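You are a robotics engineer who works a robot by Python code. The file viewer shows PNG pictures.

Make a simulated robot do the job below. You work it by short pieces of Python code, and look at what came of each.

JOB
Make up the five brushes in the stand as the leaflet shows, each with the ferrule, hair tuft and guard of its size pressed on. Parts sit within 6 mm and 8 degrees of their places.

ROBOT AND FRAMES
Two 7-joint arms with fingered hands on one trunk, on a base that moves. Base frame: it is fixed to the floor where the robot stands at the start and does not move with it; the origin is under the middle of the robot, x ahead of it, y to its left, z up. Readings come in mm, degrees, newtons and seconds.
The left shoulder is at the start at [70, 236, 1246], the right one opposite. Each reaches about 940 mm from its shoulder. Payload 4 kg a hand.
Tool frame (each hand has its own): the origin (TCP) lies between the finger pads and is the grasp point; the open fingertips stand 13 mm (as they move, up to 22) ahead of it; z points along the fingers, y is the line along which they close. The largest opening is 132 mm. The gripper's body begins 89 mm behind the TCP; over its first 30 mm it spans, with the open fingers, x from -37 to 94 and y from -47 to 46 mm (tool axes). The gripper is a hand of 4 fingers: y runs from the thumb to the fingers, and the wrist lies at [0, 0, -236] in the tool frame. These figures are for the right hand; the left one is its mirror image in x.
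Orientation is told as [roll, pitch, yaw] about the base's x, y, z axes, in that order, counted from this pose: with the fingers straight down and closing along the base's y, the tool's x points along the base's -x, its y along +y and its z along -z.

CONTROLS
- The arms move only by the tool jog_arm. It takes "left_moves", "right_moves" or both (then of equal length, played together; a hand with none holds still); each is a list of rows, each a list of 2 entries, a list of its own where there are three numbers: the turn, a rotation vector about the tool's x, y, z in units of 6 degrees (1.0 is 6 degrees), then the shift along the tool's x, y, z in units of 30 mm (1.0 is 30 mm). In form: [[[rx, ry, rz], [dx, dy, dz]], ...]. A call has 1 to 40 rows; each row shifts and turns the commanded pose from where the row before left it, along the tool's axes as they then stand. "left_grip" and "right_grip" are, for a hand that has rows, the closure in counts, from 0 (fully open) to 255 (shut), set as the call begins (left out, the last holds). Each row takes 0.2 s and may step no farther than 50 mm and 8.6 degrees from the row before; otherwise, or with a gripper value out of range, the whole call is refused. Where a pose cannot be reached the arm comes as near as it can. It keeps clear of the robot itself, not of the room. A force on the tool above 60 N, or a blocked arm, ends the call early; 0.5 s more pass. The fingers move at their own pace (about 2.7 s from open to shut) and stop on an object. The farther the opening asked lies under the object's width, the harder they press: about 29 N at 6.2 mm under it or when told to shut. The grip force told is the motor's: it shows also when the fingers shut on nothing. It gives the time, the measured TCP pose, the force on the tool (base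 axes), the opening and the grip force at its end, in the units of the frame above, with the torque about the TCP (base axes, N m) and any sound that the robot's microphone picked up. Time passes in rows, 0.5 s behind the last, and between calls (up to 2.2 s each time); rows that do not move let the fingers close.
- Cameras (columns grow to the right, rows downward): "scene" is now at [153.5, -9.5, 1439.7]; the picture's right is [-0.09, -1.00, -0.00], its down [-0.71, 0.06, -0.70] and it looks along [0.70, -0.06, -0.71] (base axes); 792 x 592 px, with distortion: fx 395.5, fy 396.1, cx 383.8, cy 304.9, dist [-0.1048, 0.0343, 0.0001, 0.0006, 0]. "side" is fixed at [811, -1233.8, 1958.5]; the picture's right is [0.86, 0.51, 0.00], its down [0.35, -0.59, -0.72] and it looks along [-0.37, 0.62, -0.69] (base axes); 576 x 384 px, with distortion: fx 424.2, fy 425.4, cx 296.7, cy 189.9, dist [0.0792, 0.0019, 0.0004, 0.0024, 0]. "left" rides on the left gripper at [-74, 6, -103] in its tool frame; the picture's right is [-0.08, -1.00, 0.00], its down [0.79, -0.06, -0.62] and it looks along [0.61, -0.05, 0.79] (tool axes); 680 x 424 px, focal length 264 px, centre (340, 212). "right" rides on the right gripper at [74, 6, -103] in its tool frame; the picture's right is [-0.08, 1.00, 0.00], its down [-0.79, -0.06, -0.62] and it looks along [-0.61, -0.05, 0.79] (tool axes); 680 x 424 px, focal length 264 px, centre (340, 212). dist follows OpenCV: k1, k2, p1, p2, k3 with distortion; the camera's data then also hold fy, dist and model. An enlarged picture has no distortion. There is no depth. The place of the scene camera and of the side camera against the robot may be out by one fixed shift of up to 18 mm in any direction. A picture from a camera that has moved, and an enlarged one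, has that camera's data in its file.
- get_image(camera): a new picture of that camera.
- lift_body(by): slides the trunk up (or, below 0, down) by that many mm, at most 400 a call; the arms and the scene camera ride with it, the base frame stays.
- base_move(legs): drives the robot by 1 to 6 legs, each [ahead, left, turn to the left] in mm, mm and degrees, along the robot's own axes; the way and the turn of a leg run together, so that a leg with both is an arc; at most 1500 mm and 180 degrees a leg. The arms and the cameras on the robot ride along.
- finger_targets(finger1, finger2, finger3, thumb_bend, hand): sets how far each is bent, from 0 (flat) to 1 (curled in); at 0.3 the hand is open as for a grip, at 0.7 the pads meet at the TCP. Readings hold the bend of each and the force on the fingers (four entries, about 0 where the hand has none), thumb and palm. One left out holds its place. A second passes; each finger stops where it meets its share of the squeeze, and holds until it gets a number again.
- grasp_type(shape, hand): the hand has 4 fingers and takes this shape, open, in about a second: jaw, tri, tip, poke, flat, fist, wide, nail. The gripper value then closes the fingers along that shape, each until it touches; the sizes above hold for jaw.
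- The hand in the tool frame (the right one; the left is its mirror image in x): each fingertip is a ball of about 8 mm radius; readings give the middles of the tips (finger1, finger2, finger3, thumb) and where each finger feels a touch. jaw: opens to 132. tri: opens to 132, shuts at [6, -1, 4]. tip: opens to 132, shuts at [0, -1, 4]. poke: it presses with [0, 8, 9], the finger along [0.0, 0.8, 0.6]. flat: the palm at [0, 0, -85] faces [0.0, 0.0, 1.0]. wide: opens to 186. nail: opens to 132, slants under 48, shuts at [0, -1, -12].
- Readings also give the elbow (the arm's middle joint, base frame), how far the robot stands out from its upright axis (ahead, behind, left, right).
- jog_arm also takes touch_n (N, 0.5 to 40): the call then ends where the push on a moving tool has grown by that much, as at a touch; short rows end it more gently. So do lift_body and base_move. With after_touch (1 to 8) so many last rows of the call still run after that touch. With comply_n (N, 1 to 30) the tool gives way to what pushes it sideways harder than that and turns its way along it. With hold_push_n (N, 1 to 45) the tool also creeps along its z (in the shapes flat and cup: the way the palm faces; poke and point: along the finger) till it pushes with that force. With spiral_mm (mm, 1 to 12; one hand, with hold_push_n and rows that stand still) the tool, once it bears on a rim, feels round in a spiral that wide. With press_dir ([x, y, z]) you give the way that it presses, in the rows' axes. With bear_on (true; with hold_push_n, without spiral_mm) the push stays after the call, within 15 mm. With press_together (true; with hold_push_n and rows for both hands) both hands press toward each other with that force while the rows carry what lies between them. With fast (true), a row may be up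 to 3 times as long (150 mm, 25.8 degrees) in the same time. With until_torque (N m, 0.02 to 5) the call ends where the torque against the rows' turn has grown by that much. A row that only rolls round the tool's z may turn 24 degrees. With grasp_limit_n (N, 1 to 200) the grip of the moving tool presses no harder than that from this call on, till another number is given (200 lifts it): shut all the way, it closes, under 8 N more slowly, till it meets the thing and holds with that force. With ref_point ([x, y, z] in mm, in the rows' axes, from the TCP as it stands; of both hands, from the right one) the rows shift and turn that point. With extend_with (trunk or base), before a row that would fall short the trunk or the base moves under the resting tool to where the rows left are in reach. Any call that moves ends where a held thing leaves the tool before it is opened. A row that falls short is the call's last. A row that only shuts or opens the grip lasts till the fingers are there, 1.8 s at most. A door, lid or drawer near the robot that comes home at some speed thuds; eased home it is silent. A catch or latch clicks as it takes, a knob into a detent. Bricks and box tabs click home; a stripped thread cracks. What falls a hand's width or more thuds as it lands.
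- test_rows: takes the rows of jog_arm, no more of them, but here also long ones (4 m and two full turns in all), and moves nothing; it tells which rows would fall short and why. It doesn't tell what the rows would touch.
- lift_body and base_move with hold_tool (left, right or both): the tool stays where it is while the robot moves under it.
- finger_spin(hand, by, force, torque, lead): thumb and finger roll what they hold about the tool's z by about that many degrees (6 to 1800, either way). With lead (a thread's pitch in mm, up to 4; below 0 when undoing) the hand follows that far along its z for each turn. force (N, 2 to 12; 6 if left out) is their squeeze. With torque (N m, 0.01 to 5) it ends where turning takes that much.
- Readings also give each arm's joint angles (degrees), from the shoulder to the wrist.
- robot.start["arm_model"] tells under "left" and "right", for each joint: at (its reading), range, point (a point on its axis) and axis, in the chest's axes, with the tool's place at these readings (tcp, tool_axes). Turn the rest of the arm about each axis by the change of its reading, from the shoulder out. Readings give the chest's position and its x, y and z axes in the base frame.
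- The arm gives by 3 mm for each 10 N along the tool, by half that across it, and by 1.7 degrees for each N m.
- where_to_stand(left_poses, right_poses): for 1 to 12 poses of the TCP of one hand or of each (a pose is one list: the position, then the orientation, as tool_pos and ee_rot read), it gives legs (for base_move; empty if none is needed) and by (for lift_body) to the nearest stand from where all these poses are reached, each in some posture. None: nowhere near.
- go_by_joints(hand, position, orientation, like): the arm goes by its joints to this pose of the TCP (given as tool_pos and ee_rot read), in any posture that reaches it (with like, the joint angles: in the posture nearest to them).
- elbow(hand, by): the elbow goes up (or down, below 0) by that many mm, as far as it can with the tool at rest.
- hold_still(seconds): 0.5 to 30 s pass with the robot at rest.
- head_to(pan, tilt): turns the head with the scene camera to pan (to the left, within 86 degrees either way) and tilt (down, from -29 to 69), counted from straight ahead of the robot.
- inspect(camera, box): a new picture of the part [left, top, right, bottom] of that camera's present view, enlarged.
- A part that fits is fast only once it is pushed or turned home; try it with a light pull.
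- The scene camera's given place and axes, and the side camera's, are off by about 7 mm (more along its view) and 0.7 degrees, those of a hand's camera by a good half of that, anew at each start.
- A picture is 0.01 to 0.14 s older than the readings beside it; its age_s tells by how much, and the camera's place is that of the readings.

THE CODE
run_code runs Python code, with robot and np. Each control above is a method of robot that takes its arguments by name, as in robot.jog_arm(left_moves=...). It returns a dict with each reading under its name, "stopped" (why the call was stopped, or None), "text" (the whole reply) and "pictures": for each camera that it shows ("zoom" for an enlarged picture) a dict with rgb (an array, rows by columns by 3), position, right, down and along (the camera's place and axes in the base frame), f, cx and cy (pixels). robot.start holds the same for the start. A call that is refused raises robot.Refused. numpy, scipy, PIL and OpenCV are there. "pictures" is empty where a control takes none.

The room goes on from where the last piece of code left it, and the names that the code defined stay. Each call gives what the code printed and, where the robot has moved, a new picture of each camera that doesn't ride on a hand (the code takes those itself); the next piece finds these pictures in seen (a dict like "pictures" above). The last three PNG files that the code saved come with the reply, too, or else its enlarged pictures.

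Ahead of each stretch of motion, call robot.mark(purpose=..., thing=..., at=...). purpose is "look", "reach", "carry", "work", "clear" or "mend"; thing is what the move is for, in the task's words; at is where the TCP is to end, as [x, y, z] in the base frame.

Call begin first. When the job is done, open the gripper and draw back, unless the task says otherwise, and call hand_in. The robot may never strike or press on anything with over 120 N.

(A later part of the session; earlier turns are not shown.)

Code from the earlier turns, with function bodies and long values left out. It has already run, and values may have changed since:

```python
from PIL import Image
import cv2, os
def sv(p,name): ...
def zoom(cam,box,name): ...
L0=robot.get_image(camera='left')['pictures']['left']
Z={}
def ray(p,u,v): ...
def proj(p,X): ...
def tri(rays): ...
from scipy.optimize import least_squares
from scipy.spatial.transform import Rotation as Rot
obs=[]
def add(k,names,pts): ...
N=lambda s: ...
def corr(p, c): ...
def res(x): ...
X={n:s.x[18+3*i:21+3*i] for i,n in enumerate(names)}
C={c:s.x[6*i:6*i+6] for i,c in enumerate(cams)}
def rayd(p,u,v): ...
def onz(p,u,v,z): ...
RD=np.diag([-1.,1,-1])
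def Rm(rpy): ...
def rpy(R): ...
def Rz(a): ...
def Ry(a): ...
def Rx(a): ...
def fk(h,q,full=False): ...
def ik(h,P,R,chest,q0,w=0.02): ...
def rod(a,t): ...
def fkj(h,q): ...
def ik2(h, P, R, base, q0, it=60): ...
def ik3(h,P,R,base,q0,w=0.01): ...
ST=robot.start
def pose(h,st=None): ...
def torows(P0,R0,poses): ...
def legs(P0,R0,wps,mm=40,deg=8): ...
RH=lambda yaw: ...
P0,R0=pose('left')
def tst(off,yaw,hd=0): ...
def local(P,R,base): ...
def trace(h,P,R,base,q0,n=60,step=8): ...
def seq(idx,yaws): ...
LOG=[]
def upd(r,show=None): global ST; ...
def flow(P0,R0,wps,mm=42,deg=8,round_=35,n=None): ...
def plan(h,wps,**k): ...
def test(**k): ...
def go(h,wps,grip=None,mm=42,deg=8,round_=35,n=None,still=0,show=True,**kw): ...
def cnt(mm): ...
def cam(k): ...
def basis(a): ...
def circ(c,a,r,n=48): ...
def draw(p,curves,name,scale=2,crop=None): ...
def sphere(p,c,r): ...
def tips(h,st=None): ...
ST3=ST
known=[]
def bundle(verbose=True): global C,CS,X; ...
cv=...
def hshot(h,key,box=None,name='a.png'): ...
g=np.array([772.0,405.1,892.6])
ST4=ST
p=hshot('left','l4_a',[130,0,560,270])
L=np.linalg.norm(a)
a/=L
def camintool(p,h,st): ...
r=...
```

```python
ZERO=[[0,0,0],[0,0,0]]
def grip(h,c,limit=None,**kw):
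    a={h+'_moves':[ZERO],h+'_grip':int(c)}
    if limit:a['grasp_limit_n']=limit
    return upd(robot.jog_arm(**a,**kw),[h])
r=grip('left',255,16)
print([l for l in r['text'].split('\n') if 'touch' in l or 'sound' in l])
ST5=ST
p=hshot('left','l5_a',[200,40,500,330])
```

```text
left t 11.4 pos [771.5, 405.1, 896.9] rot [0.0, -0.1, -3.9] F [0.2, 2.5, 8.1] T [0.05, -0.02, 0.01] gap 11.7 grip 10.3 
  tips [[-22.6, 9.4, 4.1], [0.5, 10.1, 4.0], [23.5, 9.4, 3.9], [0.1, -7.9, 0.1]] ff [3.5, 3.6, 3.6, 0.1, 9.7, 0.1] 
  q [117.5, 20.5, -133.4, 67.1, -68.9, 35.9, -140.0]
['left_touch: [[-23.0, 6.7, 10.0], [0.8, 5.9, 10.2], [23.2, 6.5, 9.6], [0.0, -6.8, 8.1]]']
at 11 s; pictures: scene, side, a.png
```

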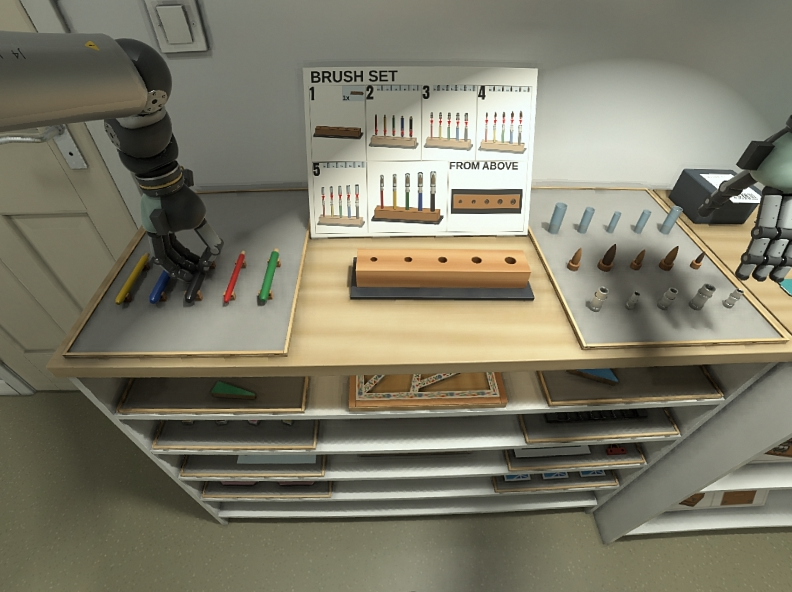

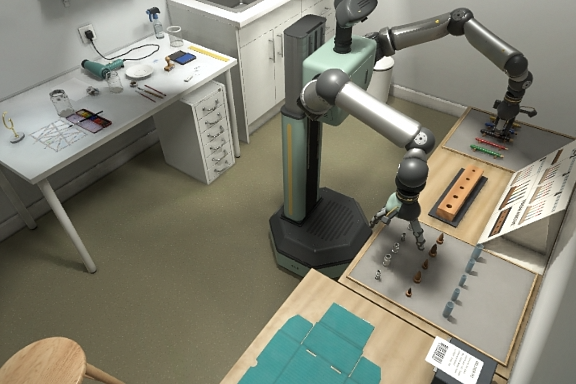

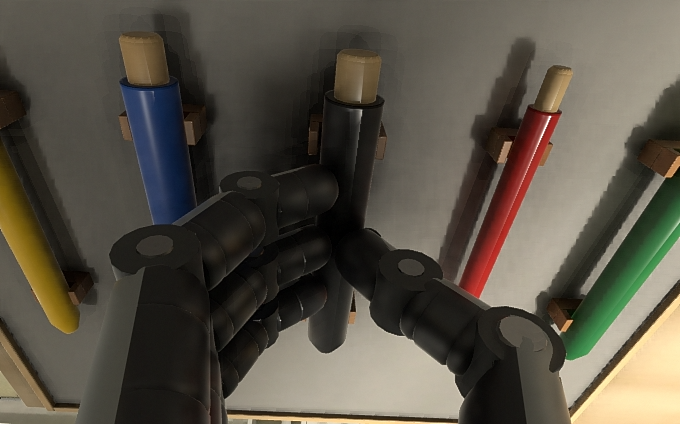

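```python
# hand cameras: constant nominal mount in the tool frame, tool pose = mean of both readings
Rc_l=Rot.from_rotvec(np.radians([-28.97,31.27,-90.58])).as_matrix();Rc_r=Rot.from_rotvec(np.radians([-28.97,-31.27,90.58])).as_matrix()
TC={'l':(np.array([-74.5,6,-102.6]),Rc_l),'r':(np.array([74.5,6,-102.6]),Rc_r)}
HN={'l':'left','r':'right'}
def fixcam(key,st):
    p=Z[key]
    if 'toolP' in p:return
    t,Rc=TC[key[0]];P,R=pose(HN[key[0]],st)
    A=np.stack([p['right'],p['down'],p['along']],1);U,S_,Vt=np.linalg.svd(A);A=U@Vt
    R2=A@Rc.T;Rm_=Rot.from_matrix([R,R2]).mean().as_matrix()
    P2=p['position']-Rm_@t;Pm=(P+P2)/2
    p['raw']=p['position'].copy();p['toolP']=Pm;p['toolR']=Rm_;p['position']=Pm+Rm_@t;p['right'],p['down'],p['along']=(Rm_@Rc).T
    p['tips']=np.array(st[HN[key[0]]+'_fingertips'])
for k in list(Z):
    s=k.split('_')[0]
    if s[0] in 'lr':fixcam(k,{'r':robot.start,'r2':LOG[1],'r3':ST3,'l3':ST3,'l4':ST4,'l5':ST5}[s])
def tipsw(k):p=Z[k];return p['toolP']+p['tips']@p['toolR'].T
def hshot(h,key,box=None,name='a.png'):
    if box is None: Z[key]=robot.get_image(camera=h)['pictures'][h];sv(Z[key],name)
    else: Z[key]=zoom(h,box,name)
    fixcam(key,ST);return cam(key)
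def up(key,crop,name,scale=4,gain=1.0):
    im=Z[key]['rgb'][crop[1]:crop[3],crop[0]:crop[2]].astype(float)
    im=(255*(im/255)**(1/gain)).astype(np.uint8)
    Image.fromarray(cv2.resize(im,None,fx=scale,fy=scale,interpolation=cv2.INTER_CUBIC)).save(name)
up('l3_t',[0,0,680,424],'a.png',2,2.0)
up('l4_a',[0,0,680,424],'b.png',2,1.8)
hshot('left','l5_b',[280,140,420,260],'c.png');up('l5_b',[0,0,680,424],'c.png',2,2.0)
for k in('l3_a','l4_a','l5_a'):print(Z[k]['toolP'],Z[k]['f'])
```

```text
[770.3  407.59 945.57] 484.7
[771.88 405.08 891.7 ] 414.2
[771.79 405.57 897.33] 385.6
at 11 s; pictures: a.png, b.png, c.png
```

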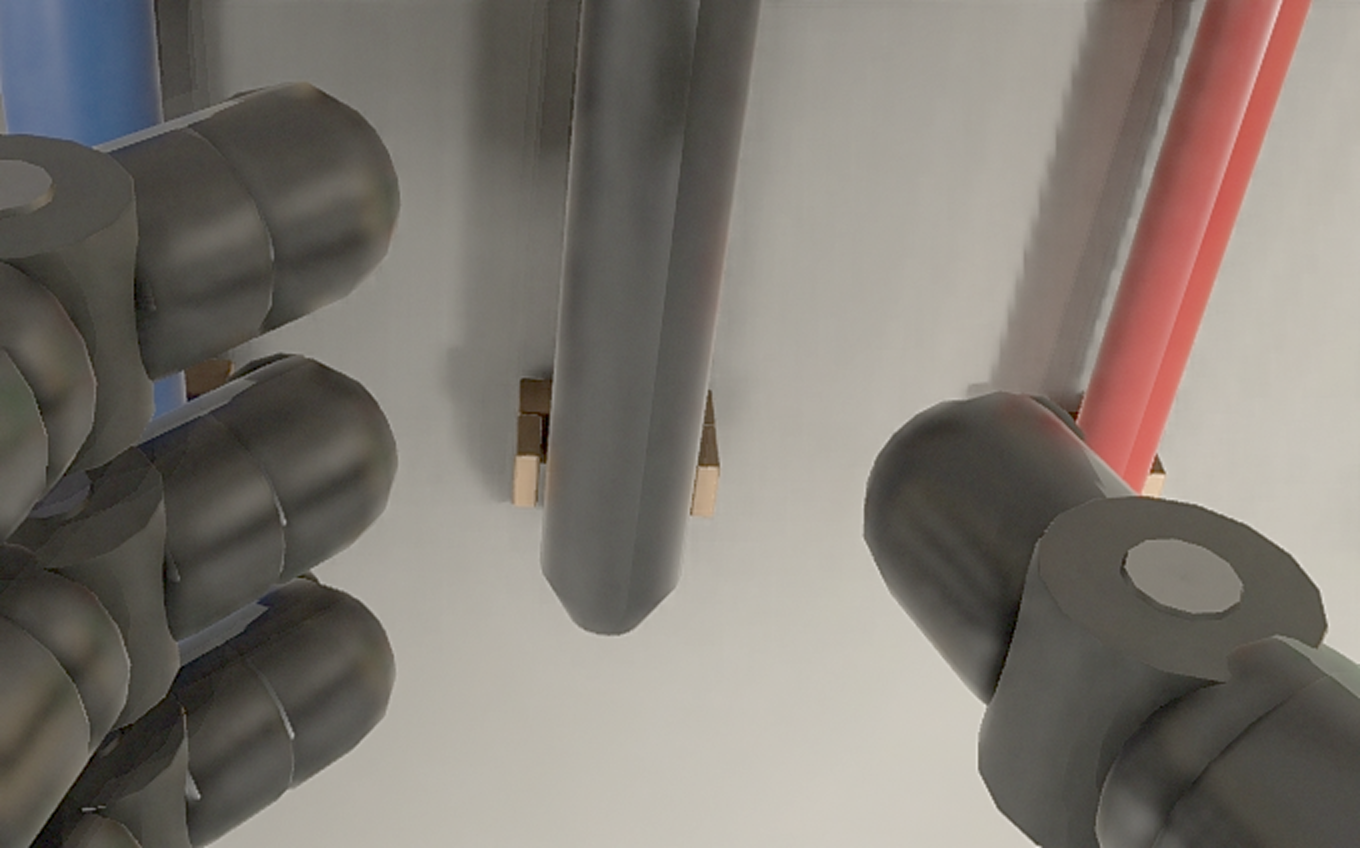

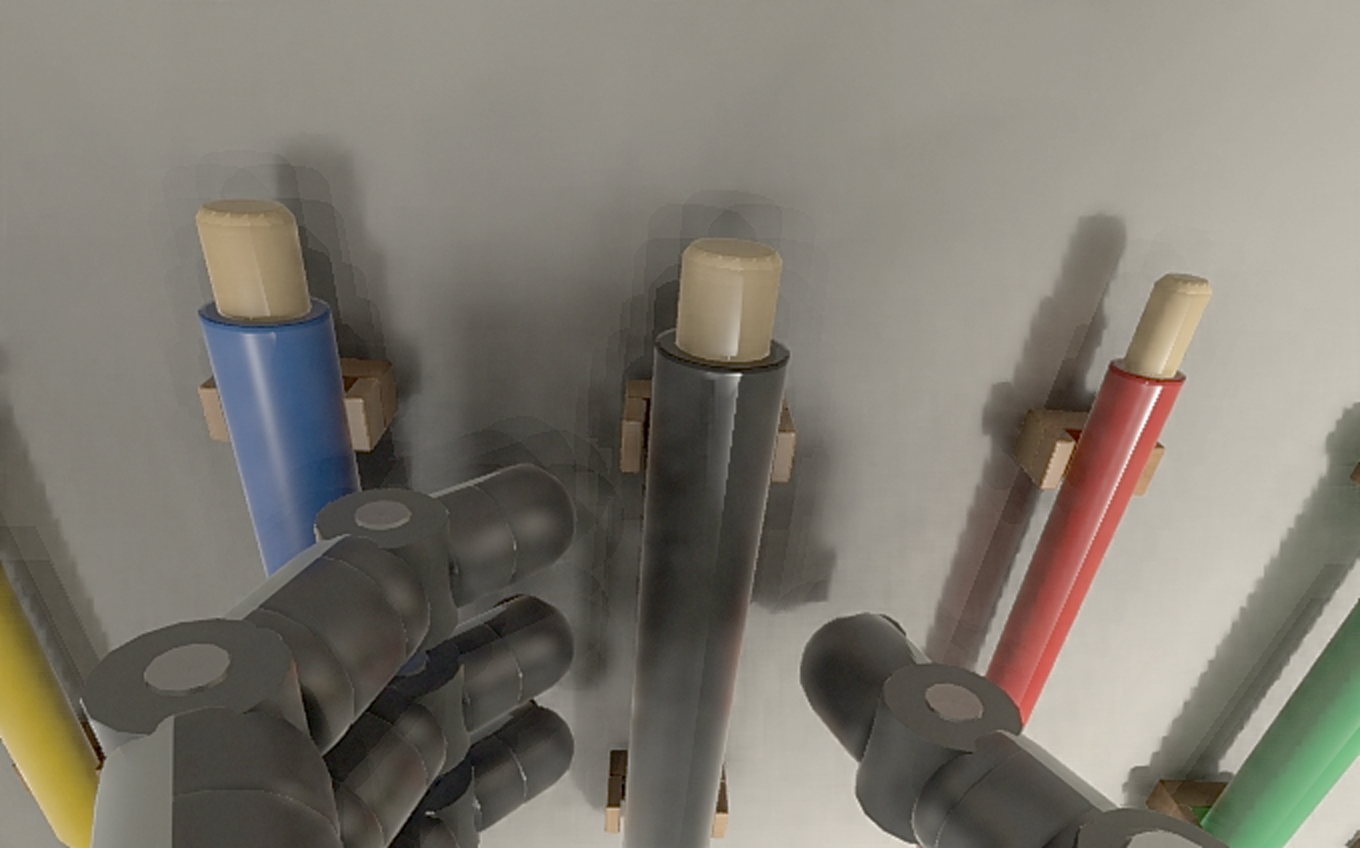

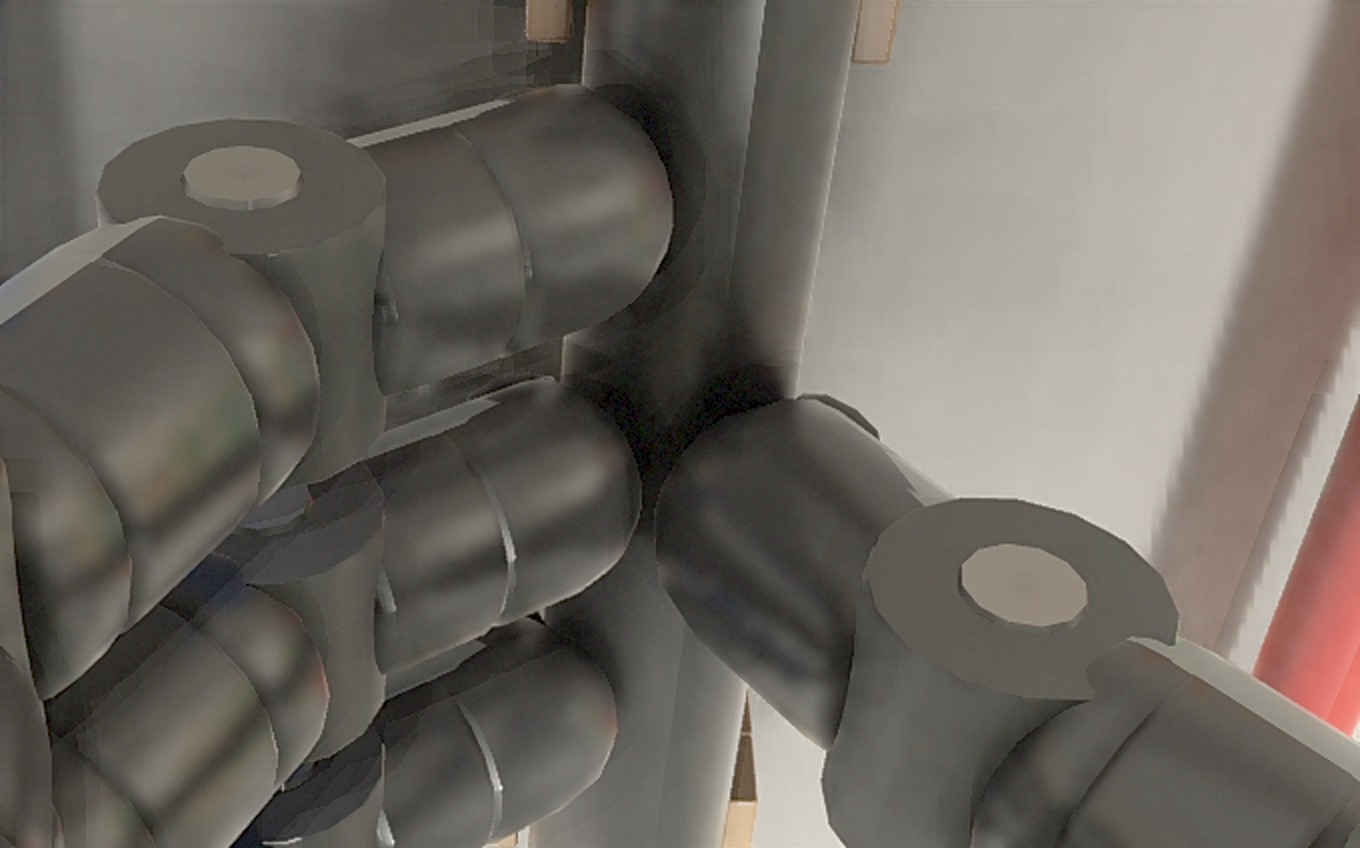

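```python
obs=[o for o in obs if o[0]!='l3_a']
add('l3_a',N('E'),[None,(50,28.5),(252,45),(444,61),(635,78)])
add('l4_a',N('E'),[None,(122.5,103),(366,123.5),(593,140),None])
add('l5_a',N('E'),[None,(141.5,35.5),(358.5,53),(562,68),None])
add('l3_a',N('S'),[None,(54,74),(247.5,92),(431.5,102),(613.5,118.5)])
add('l4_a',N('S'),[None,(132.5,157),(361,174.5),(574,185),None])
add('l5_a',N('S'),[None,(149.5,83),(354,100),(544.5,110.5),None])
known=[]
for c,uv in zip(tipsw('l3_t'),[(141,101),(146,230),(150,336),(491,256)]): known.append(('l3_t',c,uv,3.5))
for c,uv in zip(tipsw('l5_b'),[(277,102),(267,246),(260,358),(389,260)]): known.append(('l5_b',c,uv,4))
extra=[]
def bundle(verbose=True):
    global X,C,CS
    names=sorted({o[1] for o in obs}); cams='sdrl'
    sts=sorted({o[0].split('_')[0] for o in obs+known})
    sig={'s':[9,9,12,.6,.6,.6],'d':[9,9,12,.6,.6,.6],'r':[3.5,3.5,5,.35,.35,.35],'l':[3.5,3.5,5,.35,.35,.35]}
    SS={c:np.array([.5,.5,.5,.05,.05,.05])*(1 if c[0] in 'lr' else 1.6) for c in sts};n0=24+6*len(sts)
    keys={o[0] for o in obs+known}
    def un(x):
        return {c:x[6*i:6*i+6] for i,c in enumerate(cams)},{c:x[24+6*i:30+6*i] for i,c in enumerate(sts)},{n:x[n0+3*i:n0+3+3*i] for i,n in enumerate(names)}
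    def res(x):
        C,CS,X=un(x)
        Q={k:corr(Z[k],C[k[0]]+CS[k.split('_')[0]]) for k in keys}
        r=[(proj(Q[k],X[n])-p)/(2.0 if n[0] in 'BE' and k[0]!='l' else 0.8) for k,n,p in obs]
        r+=[(proj(corr(Z[k],C[k[0]]),c)-uv)/s_ for k,c,uv,s_ in known]
        r+=[C[c]/sig[c] for c in cams]+[CS[c]/SS[c] for c in sts]
        r.append(np.array([X['H%d'%i][2]-X['H0'][2] for i in range(1,5)]+[X[n][2]-X['H0'][2] for n in('c0','c1','c2')])/0.1)
        r.append(np.array([X[n][2]-X['c3'][2] for n in('c4','c5')])/0.2)
        r+=[np.atleast_1d(f(X)) for f in extra]
        return np.concatenate(r)
    x0=np.concatenate([np.zeros(n0)]+[X[n] if n in X else tri([ray(Z[k],*p) for k,m,p in obs if m==n])[0] for n in names])
    s=least_squares(res,x0,x_scale='jac');C,CS,X=un(s.x)
    if verbose:
        print('cost',s.cost,len(s.fun));print({c:C[c].round(2).tolist() for c in C});print({c:CS[c].round(2).tolist() for c in CS})
        e=s.fun[:2*len(obs)].reshape(-1,2);print([(o[0],o[1],v.round(1).tolist()) for o,v in zip(obs,e) if np.abs(v).max()>2])
        print('known',s.fun[2*len(obs):2*len(obs)+2*len(known)].round(1))
extra=[lambda X:np.array([X['E%d'%i][2]-X['S%d'%i][2] for i in(1,2,3,4)]+[X['B%d'%i][2]-X['S%d'%i][2] for i in(1,2,3,4)])/0.2]
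bundle()
for n in sorted(X):
    if n[0] in 'BESH':print(n,X[n].round(1),end='; ')
extra.append(lambda X:(X['S2'][2]-882)/0.8)
print();bundle()
for n in sorted(X): print(n,X[n].round(1),end='; ')
```

```text
cost 48.24276529475719 419
{'s': [7.72, 10.73, -5.57, -0.29, 0.01, -0.01], 'd': [-6.61, 5.49, 0.44, -0.19, -0.19, 0.17], 'r': [1.72, -2.48, 0.94, 0.03, 0.02, 0.12], 'l': [-3.32, -5.16, -6.25, 0.2, -0.24, 0.11]}
{'d': [-0.05, 0.04, 0.0, -0.0, -0.0, 0.0], 'l3': [-0.49, -0.06, 0.18, -0.0, -0.02, -0.01], 'l4': [0.31, 0.33, -0.21, -0.0, 0.01, 0.0], 'l5': [0.1, -0.22, -0.02, 0.01, 0.0, -0.0], 'r': [0.17, 0.08, 0.09, -0.0, 0.02, 0.02], 'r2': [-0.12, 0.01, -0.12, 0.0, -0.02, -0.01], 'r3': [-0.01, -0.14, 0.04, 0.0, 0.0, -0.01], 's': [-0.19, 0.19, 0.15, -0.0, 0.0, 0.02], 's2': [0.25, -0.1, -0.17, -0.0, -0.0, -0.02]}
[('d_stand', 'c3', [2.0, 0.5])]
known [ 0.8 -0.6 -1.   0.1  0.3 -1.2  0.3  0.3  0.1  0.4 -0.8 -0.6  0.4 -0.1 -0.1  1.4]
B0 [715.2 529.2 881.8]; B1 [710.2 468.7 884.1]; B2 [706.  409.4 884.7]; B3 [701.9 349.4 880.4]; B4 [697.8 290.4 882.1]; E1 [836.5 459.5 884.1]; E2 [832.6 400.8 884.7]; E3 [828.1 341.2 880.4]; E4 [824.  281.6 882.1]; H0 [750.3 111.4 906.5]; H1 [744.5  55.9 906.5]; H2 [738.7   0.1 906.6]; H3 [732.9 -55.5 906.5]; H4 [ 727.1 -111.1  906.5]; S1 [824.4 460.7 884.1]; S2 [820.1 401.5 884.7]; S3 [816.3 341.9 880.4]; S4 [812.2 282.2 882.1]; 
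cost 49.25141681626648 420
{'s': [8.13, 12.09, -4.03, -0.29, -0.0, -0.05], 'd': [-5.73, 6.67, 1.95, -0.21, -0.22, 0.14], 'r': [1.56, -3.56, 2.4, 0.03, 0.04, 0.08], 'l': [-3.2, -5.36, -5.66, 0.13, -0.3, 0.09]}
{'d': [-0.05, 0.05, 0.01, -0.0, -0.0, 0.0], 'l3': [-0.48, 0.0, 0.06, -0.0, -0.02, -0.0], 'l4': [0.29, 0.23, -0.08, -0.0, 0.01, 0.0], 'l5': [0.07, -0.3, 0.07, 0.01, -0.0, -0.0], 'r': [0.17, 0.12, 0.13, -0.01, 0.02, 0.02], 'r2': [-0.16, -0.03, -0.14, 0.0, -0.02, -0.01], 'r3': [0.02, -0.16, 0.04, 0.0, 0.01, -0.01], 's': [-0.22, 0.18, 0.19, -0.0, 0.0, 0.02], 's2': [0.28, -0.08, -0.21, -0.0, -0.0, -0.02]}
[('d_stand', 'c3', [2.0, 0.4])]
known [ 0.6 -0.7 -1.1  0.1  0.2 -1.1  0.6  0.4  0.1  0.3 -0.8 -0.5  0.4  0.   0.   1.5]
B0 [714.5 528.6 880. ]; B1 [709.4 468.  882.6]; B2 [705.8 409.1 882.5]; B3 [701.3 348.9 878.8]; B4 [697.2 289.9 880.6]; E1 [836.  459.9 882.6]; E2 [832.  400.7 882.5]; E3 [827.5 340.8 878.8]; E4 [823.4 281.  880.6]; F0 [ 645.2 -236.5  904.9]; F1 [ 640.7 -296.   895.9]; F2 [ 636.7 -355.8  902.1]; F3 [ 632.4 -415.3  908. ]; F4 [ 628.2 -475.2  898.6]; G0 [ 854.7 -251.2  923.9]; G1 [ 850.1 -310.9  916.3]; G2 [ 845.9 -370.6  908.5]; G3 [ 841.4 -430.2  912.4]; G4 [ 837.3 -489.8  920.1]; H0 [750.  111.1 904.8]; H1 [744.1  55.7 904.8]; H2 [738.5  -0.  904.8]; H3 [732.7 -55.7 904.8]; H4 [ 727.  -111.2  904.8]; S1 [823.8 461.1 882.6]; S2 [819.4 401.4 882.5]; S3 [815.7 341.5 878.8]; S4 [811.5 281.5 880.6]; T0 [ 744.4 -243.2  910.6]; T1 [ 740.4 -303.2  918.3]; T2 [ 735.9 -362.9  906.6]; T3 [ 732.2 -422.3  914.5]; T4 [ 728.1 -482.3  901.8]; c0 [781.  136.2 904.7]; c1 [ 751.6 -141.8  904.8]; c2 [ 696.4 -136.2  904.8]; c3 [ 674.  -143.8  868.6]; c4 [ 772.1 -153.9  868.6]; c5 [704.5 153.4 868.6];
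at 11 s; pictures: none, as the robot has not moved
```

```python
p=cam('s2_parts')
cv=[]
for i,rad in zip(range(5),(10,7,9,12,8)):
    c=X['F%d'%i]
    for z,col in((864,(255,0,0)),(868,(0,255,0))):cv.append((circ([c[0],c[1],z],[0,0,1],rad),col))
draw(p,cv,'a.png',3,[90,310,440,450])
# rest foot corners seen from two stations
for a,b in [((326,279),(388,261))]:
    print(tri([ray(cam('s_rest'),*a),ray(cam('s2_handles'),*b)]))
print(tri([ray(cam('s_rest'),404,428),ray(cam('s2_handles'),489,409)]),tri([ray(cam('s_rest'),245,431),ray(cam('s2_handles'),324,412)]))
```

```text
(array([808.22, 393.11, 859.51]), [0.5, 0.5])
(array([723.34, 341.53, 859.85]), [0.2, 0.2]) (array([726.21, 397.97, 860.7 ]), [0.1, 0.1])
at 11 s; pictures: a.png
```

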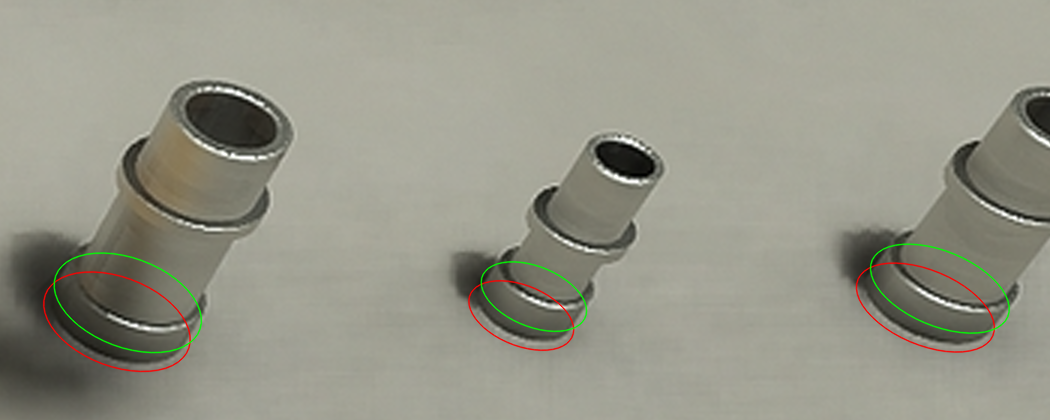

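```python
robot.mark(purpose='mend',thing='black handle',at=[771.5,405,884.5])
r=upd(robot.jog_arm(left_moves=[ZERO,ZERO,ZERO,[[0,0,0],[0,0,3.7/30]],[[0,0,0],[0,0,3.7/30]]],left_grip=cnt(32)),['left'])
hshot('left','l6_a',[200,40,500,330],'a.png')
r=grip('left',255,16)
print(r['left_touch'] if 'left_touch' in r else None)
p=hshot('left','l7_a',[200,40,500,330],'b.png')
```

```text
left t 14.3 pos [770.3, 405.7, 884.4] rot [0.1, 0.0, -3.9] F [-0.6, -0.1, 0.4] T [0.03, 0.0, 0.0] gap 30.8 grip 0.1 
  tips [[-22.8, 23.2, 5.2], [0.3, 24.4, 4.7], [23.3, 23.5, 5.9], [0.5, -26.1, 3.9]] ff [0.0, 0.1, 0.1, 0.1, 0.1, 0.0] 
  q [116.6, 21.3, -133.0, 68.5, -68.1, 34.3, -139.0]
left t 15.6 pos [770.4, 405.9, 884.5] rot [0.1, -0.1, -3.9] F [0.7, -0.8, 0.8] T [0.0, -0.02, -0.01] gap 11.5 grip 15.9 
  tips [[-23.1, 13.9, 4.9], [0.4, 13.9, 5.2], [22.5, 12.4, 5.6], [0.0, -17.4, 3.9]] ff [2.8, 2.8, 3.7, 0.0, 9.5, 0.0] 
  q [116.7, 21.3, -133.0, 68.5, -68.1, 34.3, -139.0]
[[-22.8, 8.1, 3.5], [0.0, 8.3, 2.2], [22.9, 6.5, 4.6], [-0.2, -9.8, 3.3]]
at 16 s; pictures: scene, side, a.png, b.png
```

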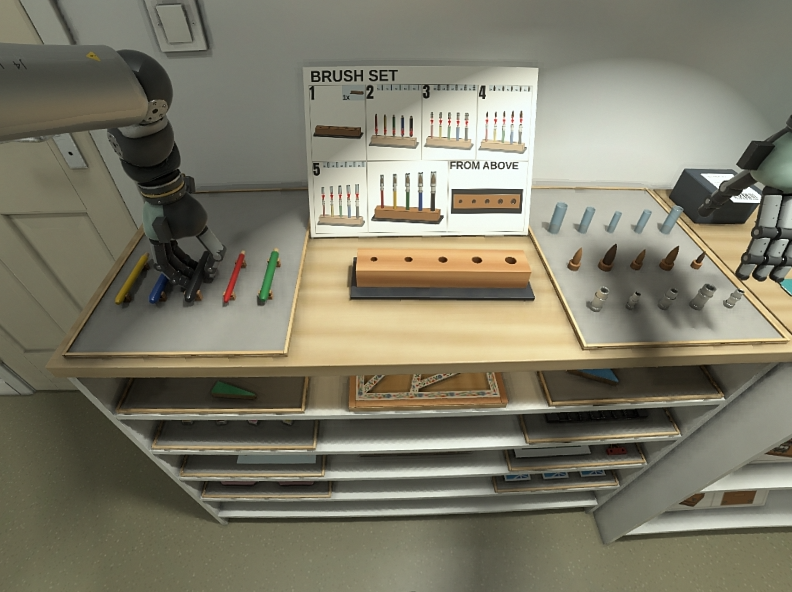

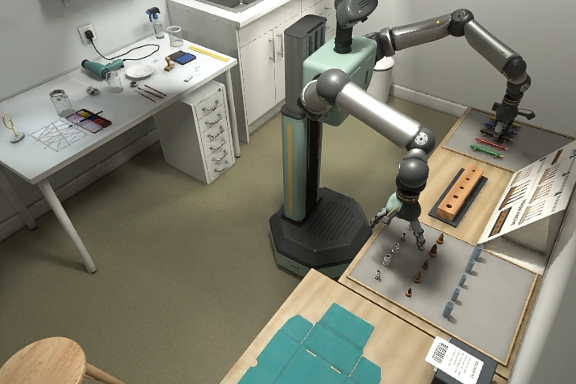

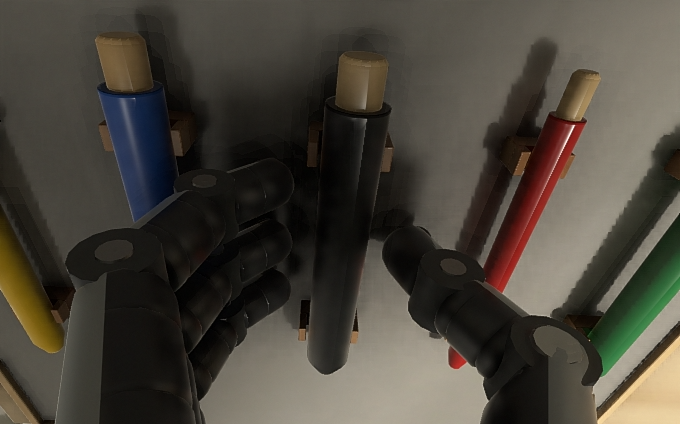

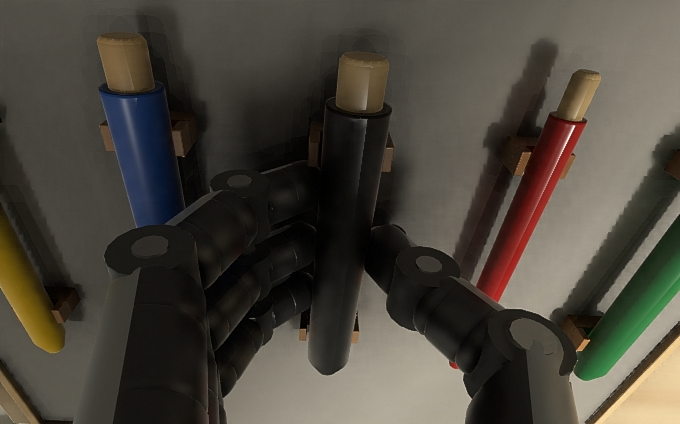

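```python
YAW=[-15,-20,-26,-32,-38]
def carry_handle(i,butt=64.5,off=(0,-0.8,1.5),clear=14):
    P,R=pose('left');Rt=RH(YAW[i]);H=X['H%d'%i]
    T=H+[0,0,clear]-Rt@np.array([butt,off[1],off[2]])
    robot.mark(purpose='carry',thing=['red','yellow','green','blue','black'][i]+' handle',at=(T-[0,0,clear+26]).tolist())
    return go('left',[(P+[0,0,65],R),(T+[0,0,32],Rt),(T,Rt)],round_=30)
r=carry_handle(4)
print(r.get('left_touch'))
p=hshot('left','l8',None,'a.png')
p=hshot('right','r8_a',[250,280,430,400],'b.png')
```

```text
left t 19.5 pos [724.9, -109.0, 982.2] rot [-46.9, -89.5, 9.0] F [0.3, -0.2, 0.4] T [0.02, -0.03, 0.02] gap 12.5 grip 16.2 
  tips [[-23.0, 12.2, 4.9], [-0.8, 13.0, 4.8], [23.2, 13.6, 4.9], [0.2, -16.4, 3.2]] ff [4.9, 4.6, 5.4, 0.0, 15.5, 0.1] 
  q [111.8, -12.1, -134.6, 95.2, 12.5, -63.1, -138.4]
[[-23.2, 8.7, 3.9], [0.1, 8.6, 3.2], [23.2, 6.9, 3.9], [-0.2, -10.5, 3.2]]
at 20 s; pictures: scene, side, a.png, b.png
```

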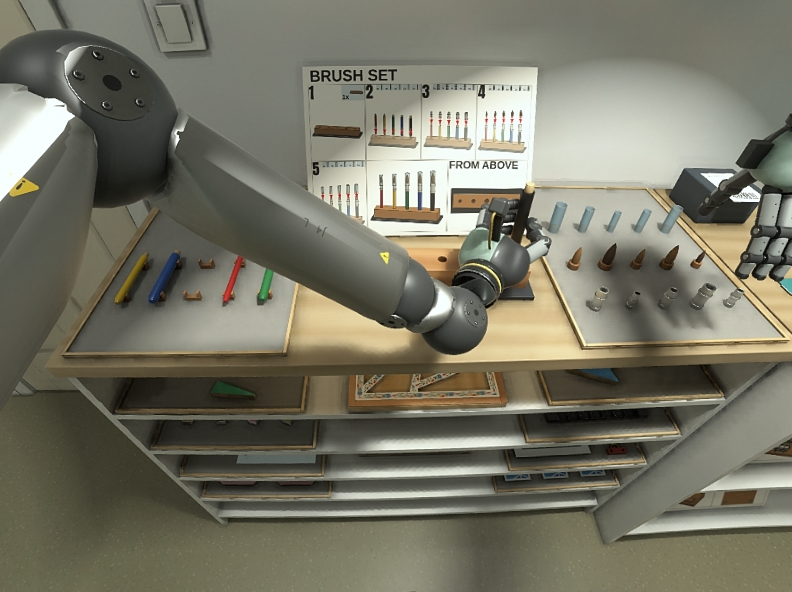

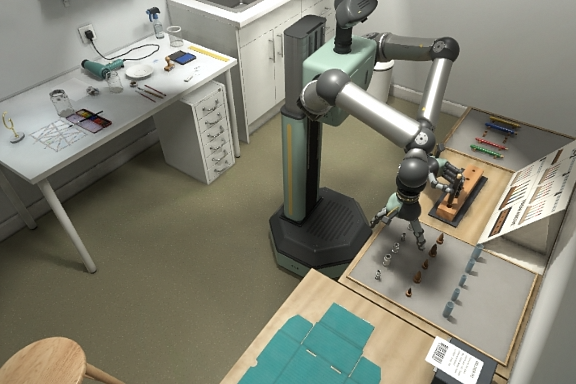

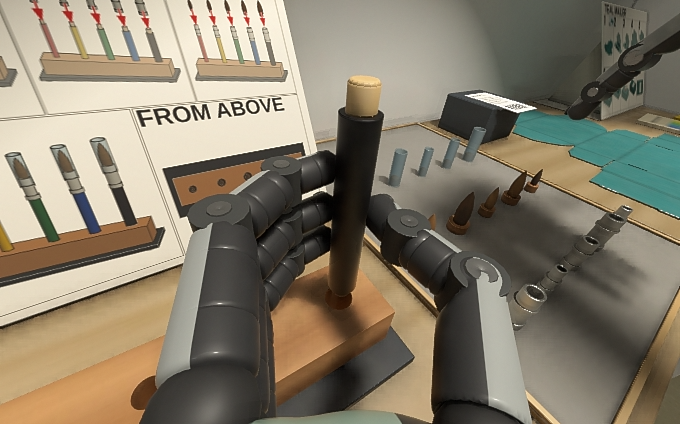

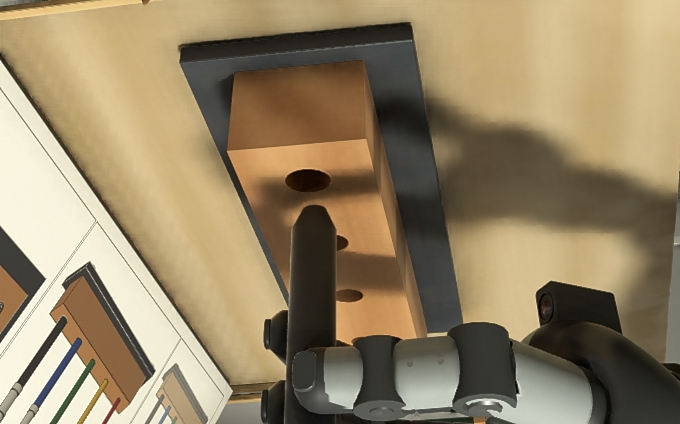

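```python
hshot('left','l8_a',[290,250,410,350],'a.png')
hshot('left','l8_b',[160,60,520,330],'b.png')
hshot('right','r8_b',[275,318,395,392],'c.png')
hshot('left','l8_c',[370,110,660,330],'d.png')
```

```text
at 20 s; pictures: b.png, c.png, d.png
```

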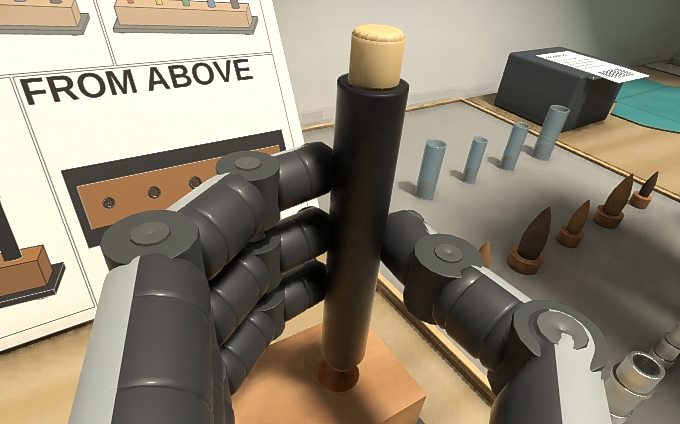

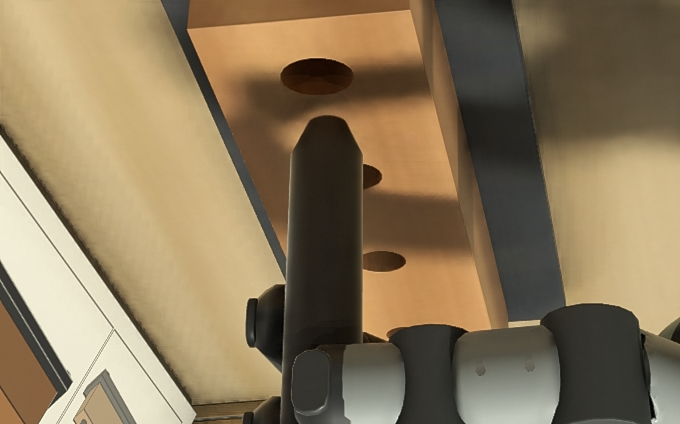

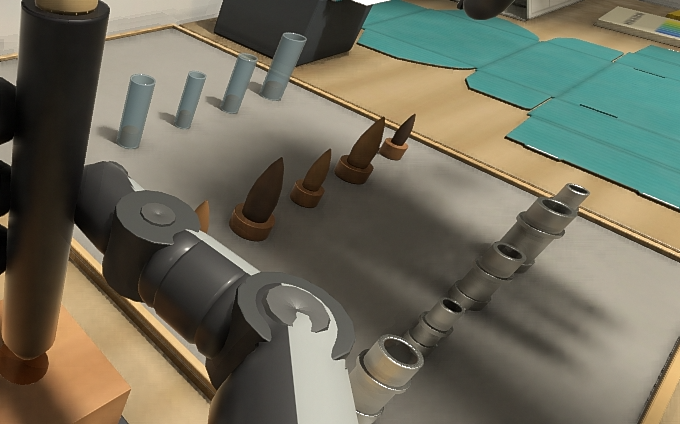

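```python
add('l8_c',N('G'),[None,(143,79),(198,74),(247,58),(294,37)])
add('l8_c',N('T'),[(208,201),(281,156),(330,148),(384,116),(414,113)])
add('l8_c',N('F'),[(400,351),(451,305),(507,251),(556,207),(577,189)])
add('r8_a',['H4','c1','c2','c3','c4'],[(308,180.5),(228,150.5),(365.5,139),(412.5,38.5),(180,61.5)])
add('r8_b',['H4'],[(317,76.5)])
add('l8_b',['H4','c2'],[(338,375),(425,397)])
add('l6_a',N('E'),[None,(120,37),(363,56),(587,72.5),None])
add('l6_a',N('S'),[None,(131,88),(358,106.5),(567,117),None])
bundle()
for n in sorted(X): print(n,X[n].round(1),end='; ')
from scipy.ndimage import map_coordinates,gaussian_filter
def prep(key):
    p=Z[key]
    if 'g' not in p:p['g']=gaussian_filter(np.sqrt(p['rgb'].astype(float)+4),(0.8,0.8,0))
    return p['g']
def search(key,uv,nr,k):
    g=prep(key);ts=np.arange(-k-1,k+1.01,0.25);tg=np.stack([-nr[:,1],nr[:,0]],1)
    acc=0
    for o in(-1.5,0,1.5):
        pts=uv[:,None,:]+nr[:,None,:]*ts[None,:,None]+o*tg[:,None,:]-0.5
        acc=acc+np.stack([map_coordinates(g[...,c],[pts[...,1],pts[...,0]],order=1,mode='nearest') for c in range(3)],-1)/3
    d=np.linalg.norm(acc[:,8:]-acc[:,:-8],axis=-1);t=ts[4:-4]
    j=(d*np.exp(-0.35*(t/k)**2)).argmax(1);i=np.arange(len(uv));H_,W_=g.shape[:2]
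    ok=(j>0)&(j<len(t)-1)&(uv[:,0]>3)&(uv[:,0]<W_-3)&(uv[:,1]>3)&(uv[:,1]<H_-3)
    jj=np.clip(j,1,len(t)-2);a,b,c=d[i,jj-1],d[i,jj],d[i,jj+1];den=a-2*b+c
    sub=np.clip(np.where(den<-1e-9,0.5*(a-c)/np.where(den<-1e-9,den,-1),0),-1,1)
    return t[jj]+0.25*sub,np.where(ok,b,0)
def sil(p,c,a,s,r,side):
    """silhouette points of a body of revolution at stations s with radii r"""
    pts=c+np.outer(s,a);d=p['position']-pts;d-=np.outer(d@a,a);D=np.linalg.norm(d,axis=1)[:,None];u=d/D;v=np.cross(a,u);r=np.broadcast_to(r,np.shape(s))[:,None]
    return pts+r*(u*r/D+side*v*np.sqrt(1-(r/D)**2))
def arc(p,c,a,r,a0=0,a1=360,n=24):
    """circle; angle 0 faces the camera"""
    d=p['position']-c;u=d-(d@a)*a;u/=np.linalg.norm(u);v=np.cross(a,u);t=np.radians(np.linspace(a0,a1,n))[:,None]
    return c+r*(np.cos(t)*u+np.sin(t)*v)
def efit(model,x0,sig,ks=(10,6,3,2),thr=0.25):
    """model(x)-> list of (key,cam,3D polyline)"""
    x0=np.array(x0,float);x=x0.copy();sig=np.array(sig,float)
    for k in ks:
        T=[]
        for key,p,c in model(x):
            uv=proj(p,c);tg=np.gradient(uv,axis=0);tg/=np.linalg.norm(tg,axis=1)[:,None]+1e-9;nr=np.stack([tg[:,1],-tg[:,0]],1)
            t,w=search(key,uv,nr,k);T.append((uv+nr*t[:,None],nr,np.where(w>thr,np.minimum(1,w/(3*thr)),0)))
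        def f(x):return np.concatenate([((proj(p,c)-q)*nr).sum(1)*w for (key,p,c),(q,nr,w) in zip(model(x),T)]+[(x-x0)/sig*0.7])
        s=least_squares(f,x,loss='cauchy',f_scale=max(0.7,k/4));x=s.x
    e=s.fun[:-len(x)];w=np.concatenate([t[2] for t in T])
    print('fit rms %.2f inliers %d/%d'%(np.sqrt(np.mean(np.minimum(e[w>0]**2,4))),(np.abs(e[w>0])<1).sum(),len(e)))
    return x
def show(model,x,name,scale=1,gain=1.5,crops={}):
    M=model(x);ims=[]
    for key in dict.fromkeys(m[0] for m in M):
        im=(255*(Z[key]['rgb']/255.)**(1/gain)).astype(np.uint8);im=cv2.resize(im,None,fx=scale,fy=scale,interpolation=cv2.INTER_CUBIC)
        for k,p,c in M:
            if k==key:
                for u in proj(p,c)*scale-0.5:cv2.circle(im,tuple(int(v) for v in np.round(np.clip(u,-1e4,1e4)*16)),14,(0,255,0),-1,cv2.LINE_AA,4)
        if key in crops:b=crops[key];im=im[b[1]*scale:b[3]*scale,b[0]*scale:b[2]*scale]
        ims.append(im)
    H_=max(i.shape[0] for i in ims)
    Image.fromarray(np.hstack([np.pad(i,((0,H_-i.shape[0]),(0,4),(0,0))) for i in ims])).save(name)
UP=np.array([0,0,1.])
def axis(tx,ty):a=np.array([np.tan(np.radians(tx)),np.tan(np.radians(ty)),1]);return a/np.linalg.norm(a)
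cl,cr=cam('l8_b'),cam('r8_b')
def mh(x):
    b=x[:3];a=axis(*x[3:5]);r=x[5];M=[]
    for sd in(1,-1):
        M+=[('l8_b',cl,sil(cl,b,a,np.linspace(12,28,8),r,sd)),('l8_b',cl,sil(cl,b,a,np.linspace(96,112,8),r,sd)),('r8_b',cr,sil(cr,b,a,np.linspace(12,34,10),r,sd))]
    M+=[('r8_b',cr,arc(cr,b,a,x[6],-70,70,9))]
    return M
x=efit(mh,[*(X['H4']+[-2,2,13]),0,0,9,5],[5,5,5,2,2,1,1])
print(x,x[:3]-X['H4']);show(mh,x,'a.png')
```

```text
cost 66.28059997586675 494
{'s': [7.9, 12.22, -3.25, -0.3, 0.03, -0.05], 'd': [-6.18, 7.42, 4.17, -0.2, -0.19, 0.12], 'r': [1.46, -3.76, 3.04, 0.05, 0.04, 0.08], 'l': [-3.68, -5.79, -5.87, -0.05, -0.09, 0.28]}
{'d': [-0.05, 0.06, 0.02, -0.0, -0.0, 0.0], 'l3': [-0.67, -0.19, -0.0, 0.01, -0.02, -0.01], 'l4': [0.31, 0.1, 0.0, -0.0, 0.01, -0.01], 'l5': [0.07, -0.43, 0.14, 0.01, 0.0, -0.01], 'l6': [0.13, 0.46, 0.0, -0.01, 0.0, 0.02], 'l8': [0.19, -0.15, -0.15, -0.0, 0.01, 0.01], 'r': [0.23, 0.2, 0.16, -0.01, 0.03, 0.03], 'r2': [-0.05, -0.01, -0.25, 0.0, -0.03, -0.01], 'r3': [-0.0, -0.2, -0.04, -0.0, 0.01, -0.02], 'r8': [-0.15, -0.06, 0.16, 0.01, -0.01, 0.0], 's': [-0.29, 0.22, 0.15, 0.0, 0.0, 0.02], 's2': [0.35, -0.12, -0.16, -0.01, -0.0, -0.02]}
[]
known [ 0.6 -0.5 -1.2  0.2  0.2 -1.1  0.5  0.2  0.1  0.5 -0.8 -0.5  0.4 -0.  -0.   1.4]
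B0 [714.6 528.1 879.5]; B1 [709.4 467.5 882.2]; B2 [705.8 408.6 882.1]; B3 [701.4 348.5 878.3]; B4 [697.1 289.5 880.4]; E1 [836.2 459.9 882.2]; E2 [832.1 400.6 882.1]; E3 [827.5 340.3 878.3]; E4 [823.3 280.2 880.4]; F0 [ 645.3 -236.6  904.5]; F1 [ 640.9 -296.   895.4]; F2 [ 637.  -355.9  901.5]; F3 [ 632.5 -415.3  907.5]; F4 [ 628.2 -475.   898.2]; G0 [ 854.6 -251.2  923.5]; G1 [ 849.8 -310.9  916.1]; G2 [ 845.4 -370.7  908.4]; G3 [ 841.3 -429.9  911.5]; G4 [ 837.  -489.6  919.6]; H0 [750.  111.  904.2]; H1 [744.2  55.6 904.2]; H2 [738.6  -0.1 904.3]; H3 [732.7 -55.7 904.2]; H4 [ 727.  -111.2  904.3]; S1 [824.1 461.  882.2]; S2 [819.5 401.2 882.1]; S3 [815.6 341.  878.3]; S4 [811.4 280.8 880.4]; T0 [ 744.2 -243.2  910.2]; T1 [ 740.6 -303.2  917.8]; T2 [ 736.1 -362.8  906. ]; T3 [ 732.1 -422.1  914.1]; T4 [ 728.1 -482.2  901.3]; c0 [781.1 136.1 904.2]; c1 [ 751.6 -141.8  904.3]; c2 [ 696.6 -136.1  904.2]; c3 [ 674.1 -143.9  868. ]; c4 [ 772.1 -153.9  868. ]; c5 [704.6 153.2 868. ]; fit rms 0.49 inliers 55/61
[ 724.52 -110.4   916.78    0.5     0.52    8.75    4.96] [-2.49  0.82 12.53]
at 20 s; pictures: a.png
```

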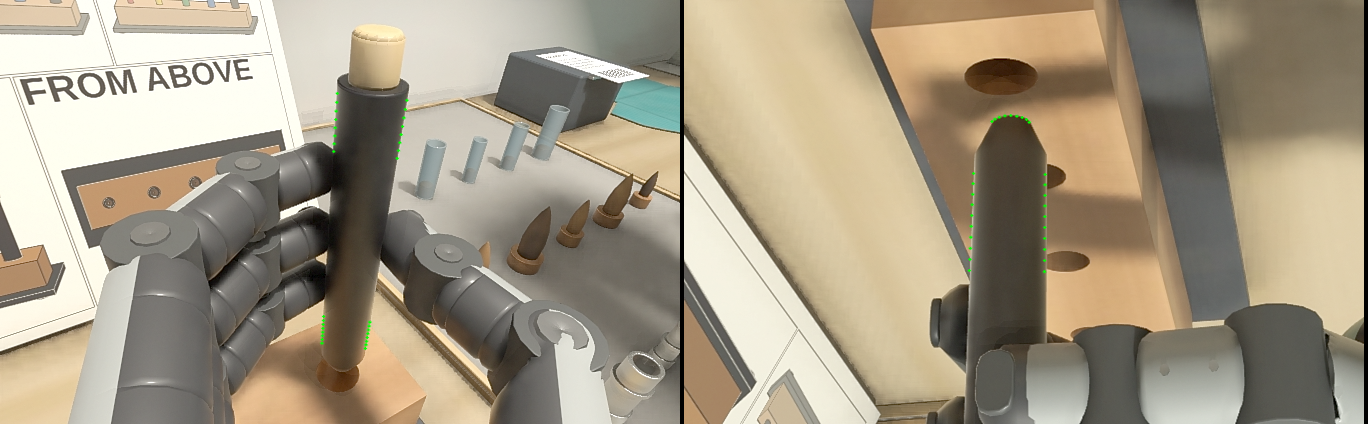

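```python
def align(a,b=UP):
    v=np.cross(a,b);s=np.linalg.norm(v);return np.eye(3) if s<1e-9 else Rot.from_rotvec(v/s*np.arctan2(s,a@b)).as_matrix()
def insert_handle(i,b,a,depth=26):
    P,R=pose('left');H=X['H%d'%i];Q=align(a);Rn=Q@R;o=Q@(P-b)
    h0=b[2]-H[2]
    zs=[(h0+4)/2,4]+list(np.linspace(4,-depth,7)[1:])
    poses=[(H+[0,0,z]+o,Rn) for z in zs]
    poses[0]=(poses[0][0]+0.3*np.array([*(b-H)[:2],0]),Rn)
    rows=torows(P,R,poses);assert test(left_moves=rows)
    return upd(robot.jog_arm(left_moves=rows,touch_n=6),['left'])
r=insert_handle(4,x[:3],axis(*x[3:5]))
hshot('right','r9_b',[275,318,395,392],'a.png');hshot('left','l9_b',[160,60,520,330],'b.png')
```

```text
left t 21.6 pos [729.0, -112.6, 946.2] rot [85.0, -89.5, -122.8] F [-0.7, 0.6, 1.0] T [0.02, -0.02, 0.01] gap 12.5 grip 15.4 
  tips [[-23.0, 12.2, 4.9], [-0.8, 13.0, 4.8], [22.3, 12.1, 4.7], [0.2, -16.4, 3.2]] ff [5.1, 4.8, 5.5, 0.0, 16.0, 0.1] 
  q [107.2, -14.9, -139.3, 90.9, 19.4, -63.8, -143.0]
at 22 s; pictures: scene, side, a.png, b.png
```

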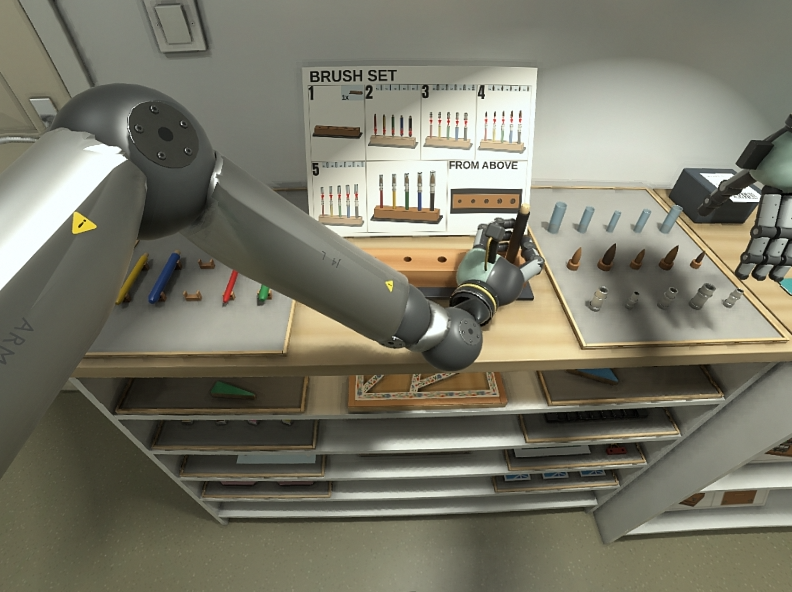

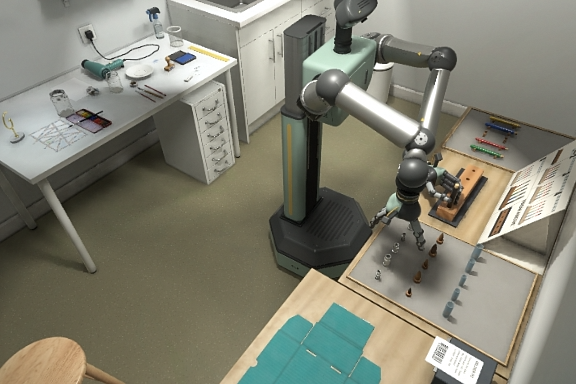

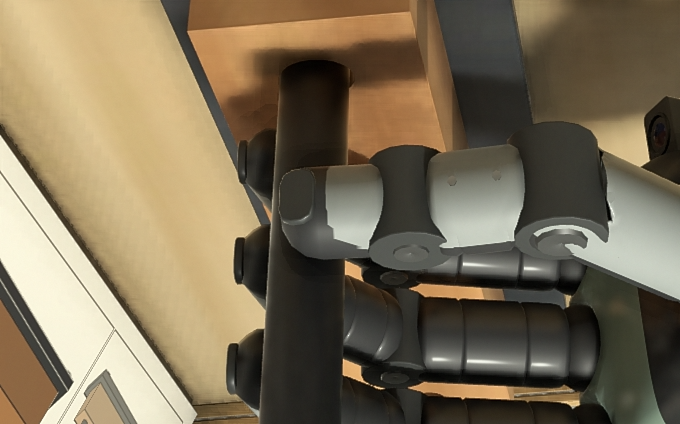

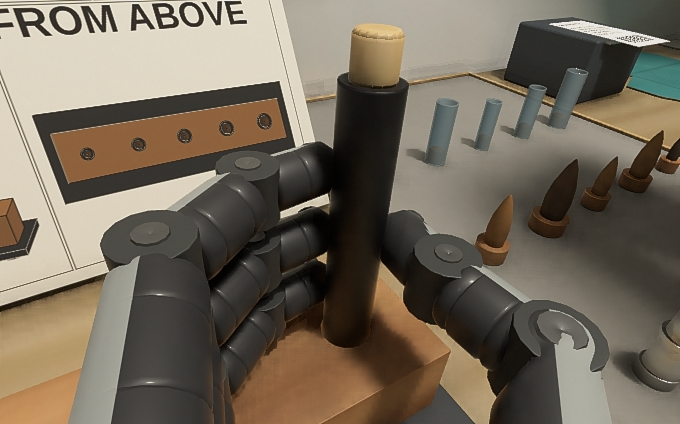

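```python
robot.mark(purpose='clear',thing='black handle',at=[700,-90,965])
r=grip('left',cnt(36))
print([l for l in r['text'].split('\n') if 'sound' in l or 'hear' in l])
hshot('right','r10_b',[275,318,395,420],'a.png');hshot('left','l10_b',[160,60,520,330],'b.png')
```

```text
left t 22.9 pos [729.2, -112.7, 946.3] rot [88.0, -89.5, -125.8] F [0.2, -0.8, 0.0] T [0.0, -0.02, -0.01] gap 36.8 grip 0.1 
  tips [[-22.1, 25.6, 4.9], [-0.2, 25.9, 4.9], [22.8, 26.1, 5.2], [0.2, -28.1, 3.4]] ff [0.0, 0.1, 0.1, 0.0, 0.1, 0.1] 
  q [107.2, -14.9, -139.3, 90.9, 19.4, -63.8, -143.0]
[]
at 23 s; pictures: scene, side, a.png, b.png
```

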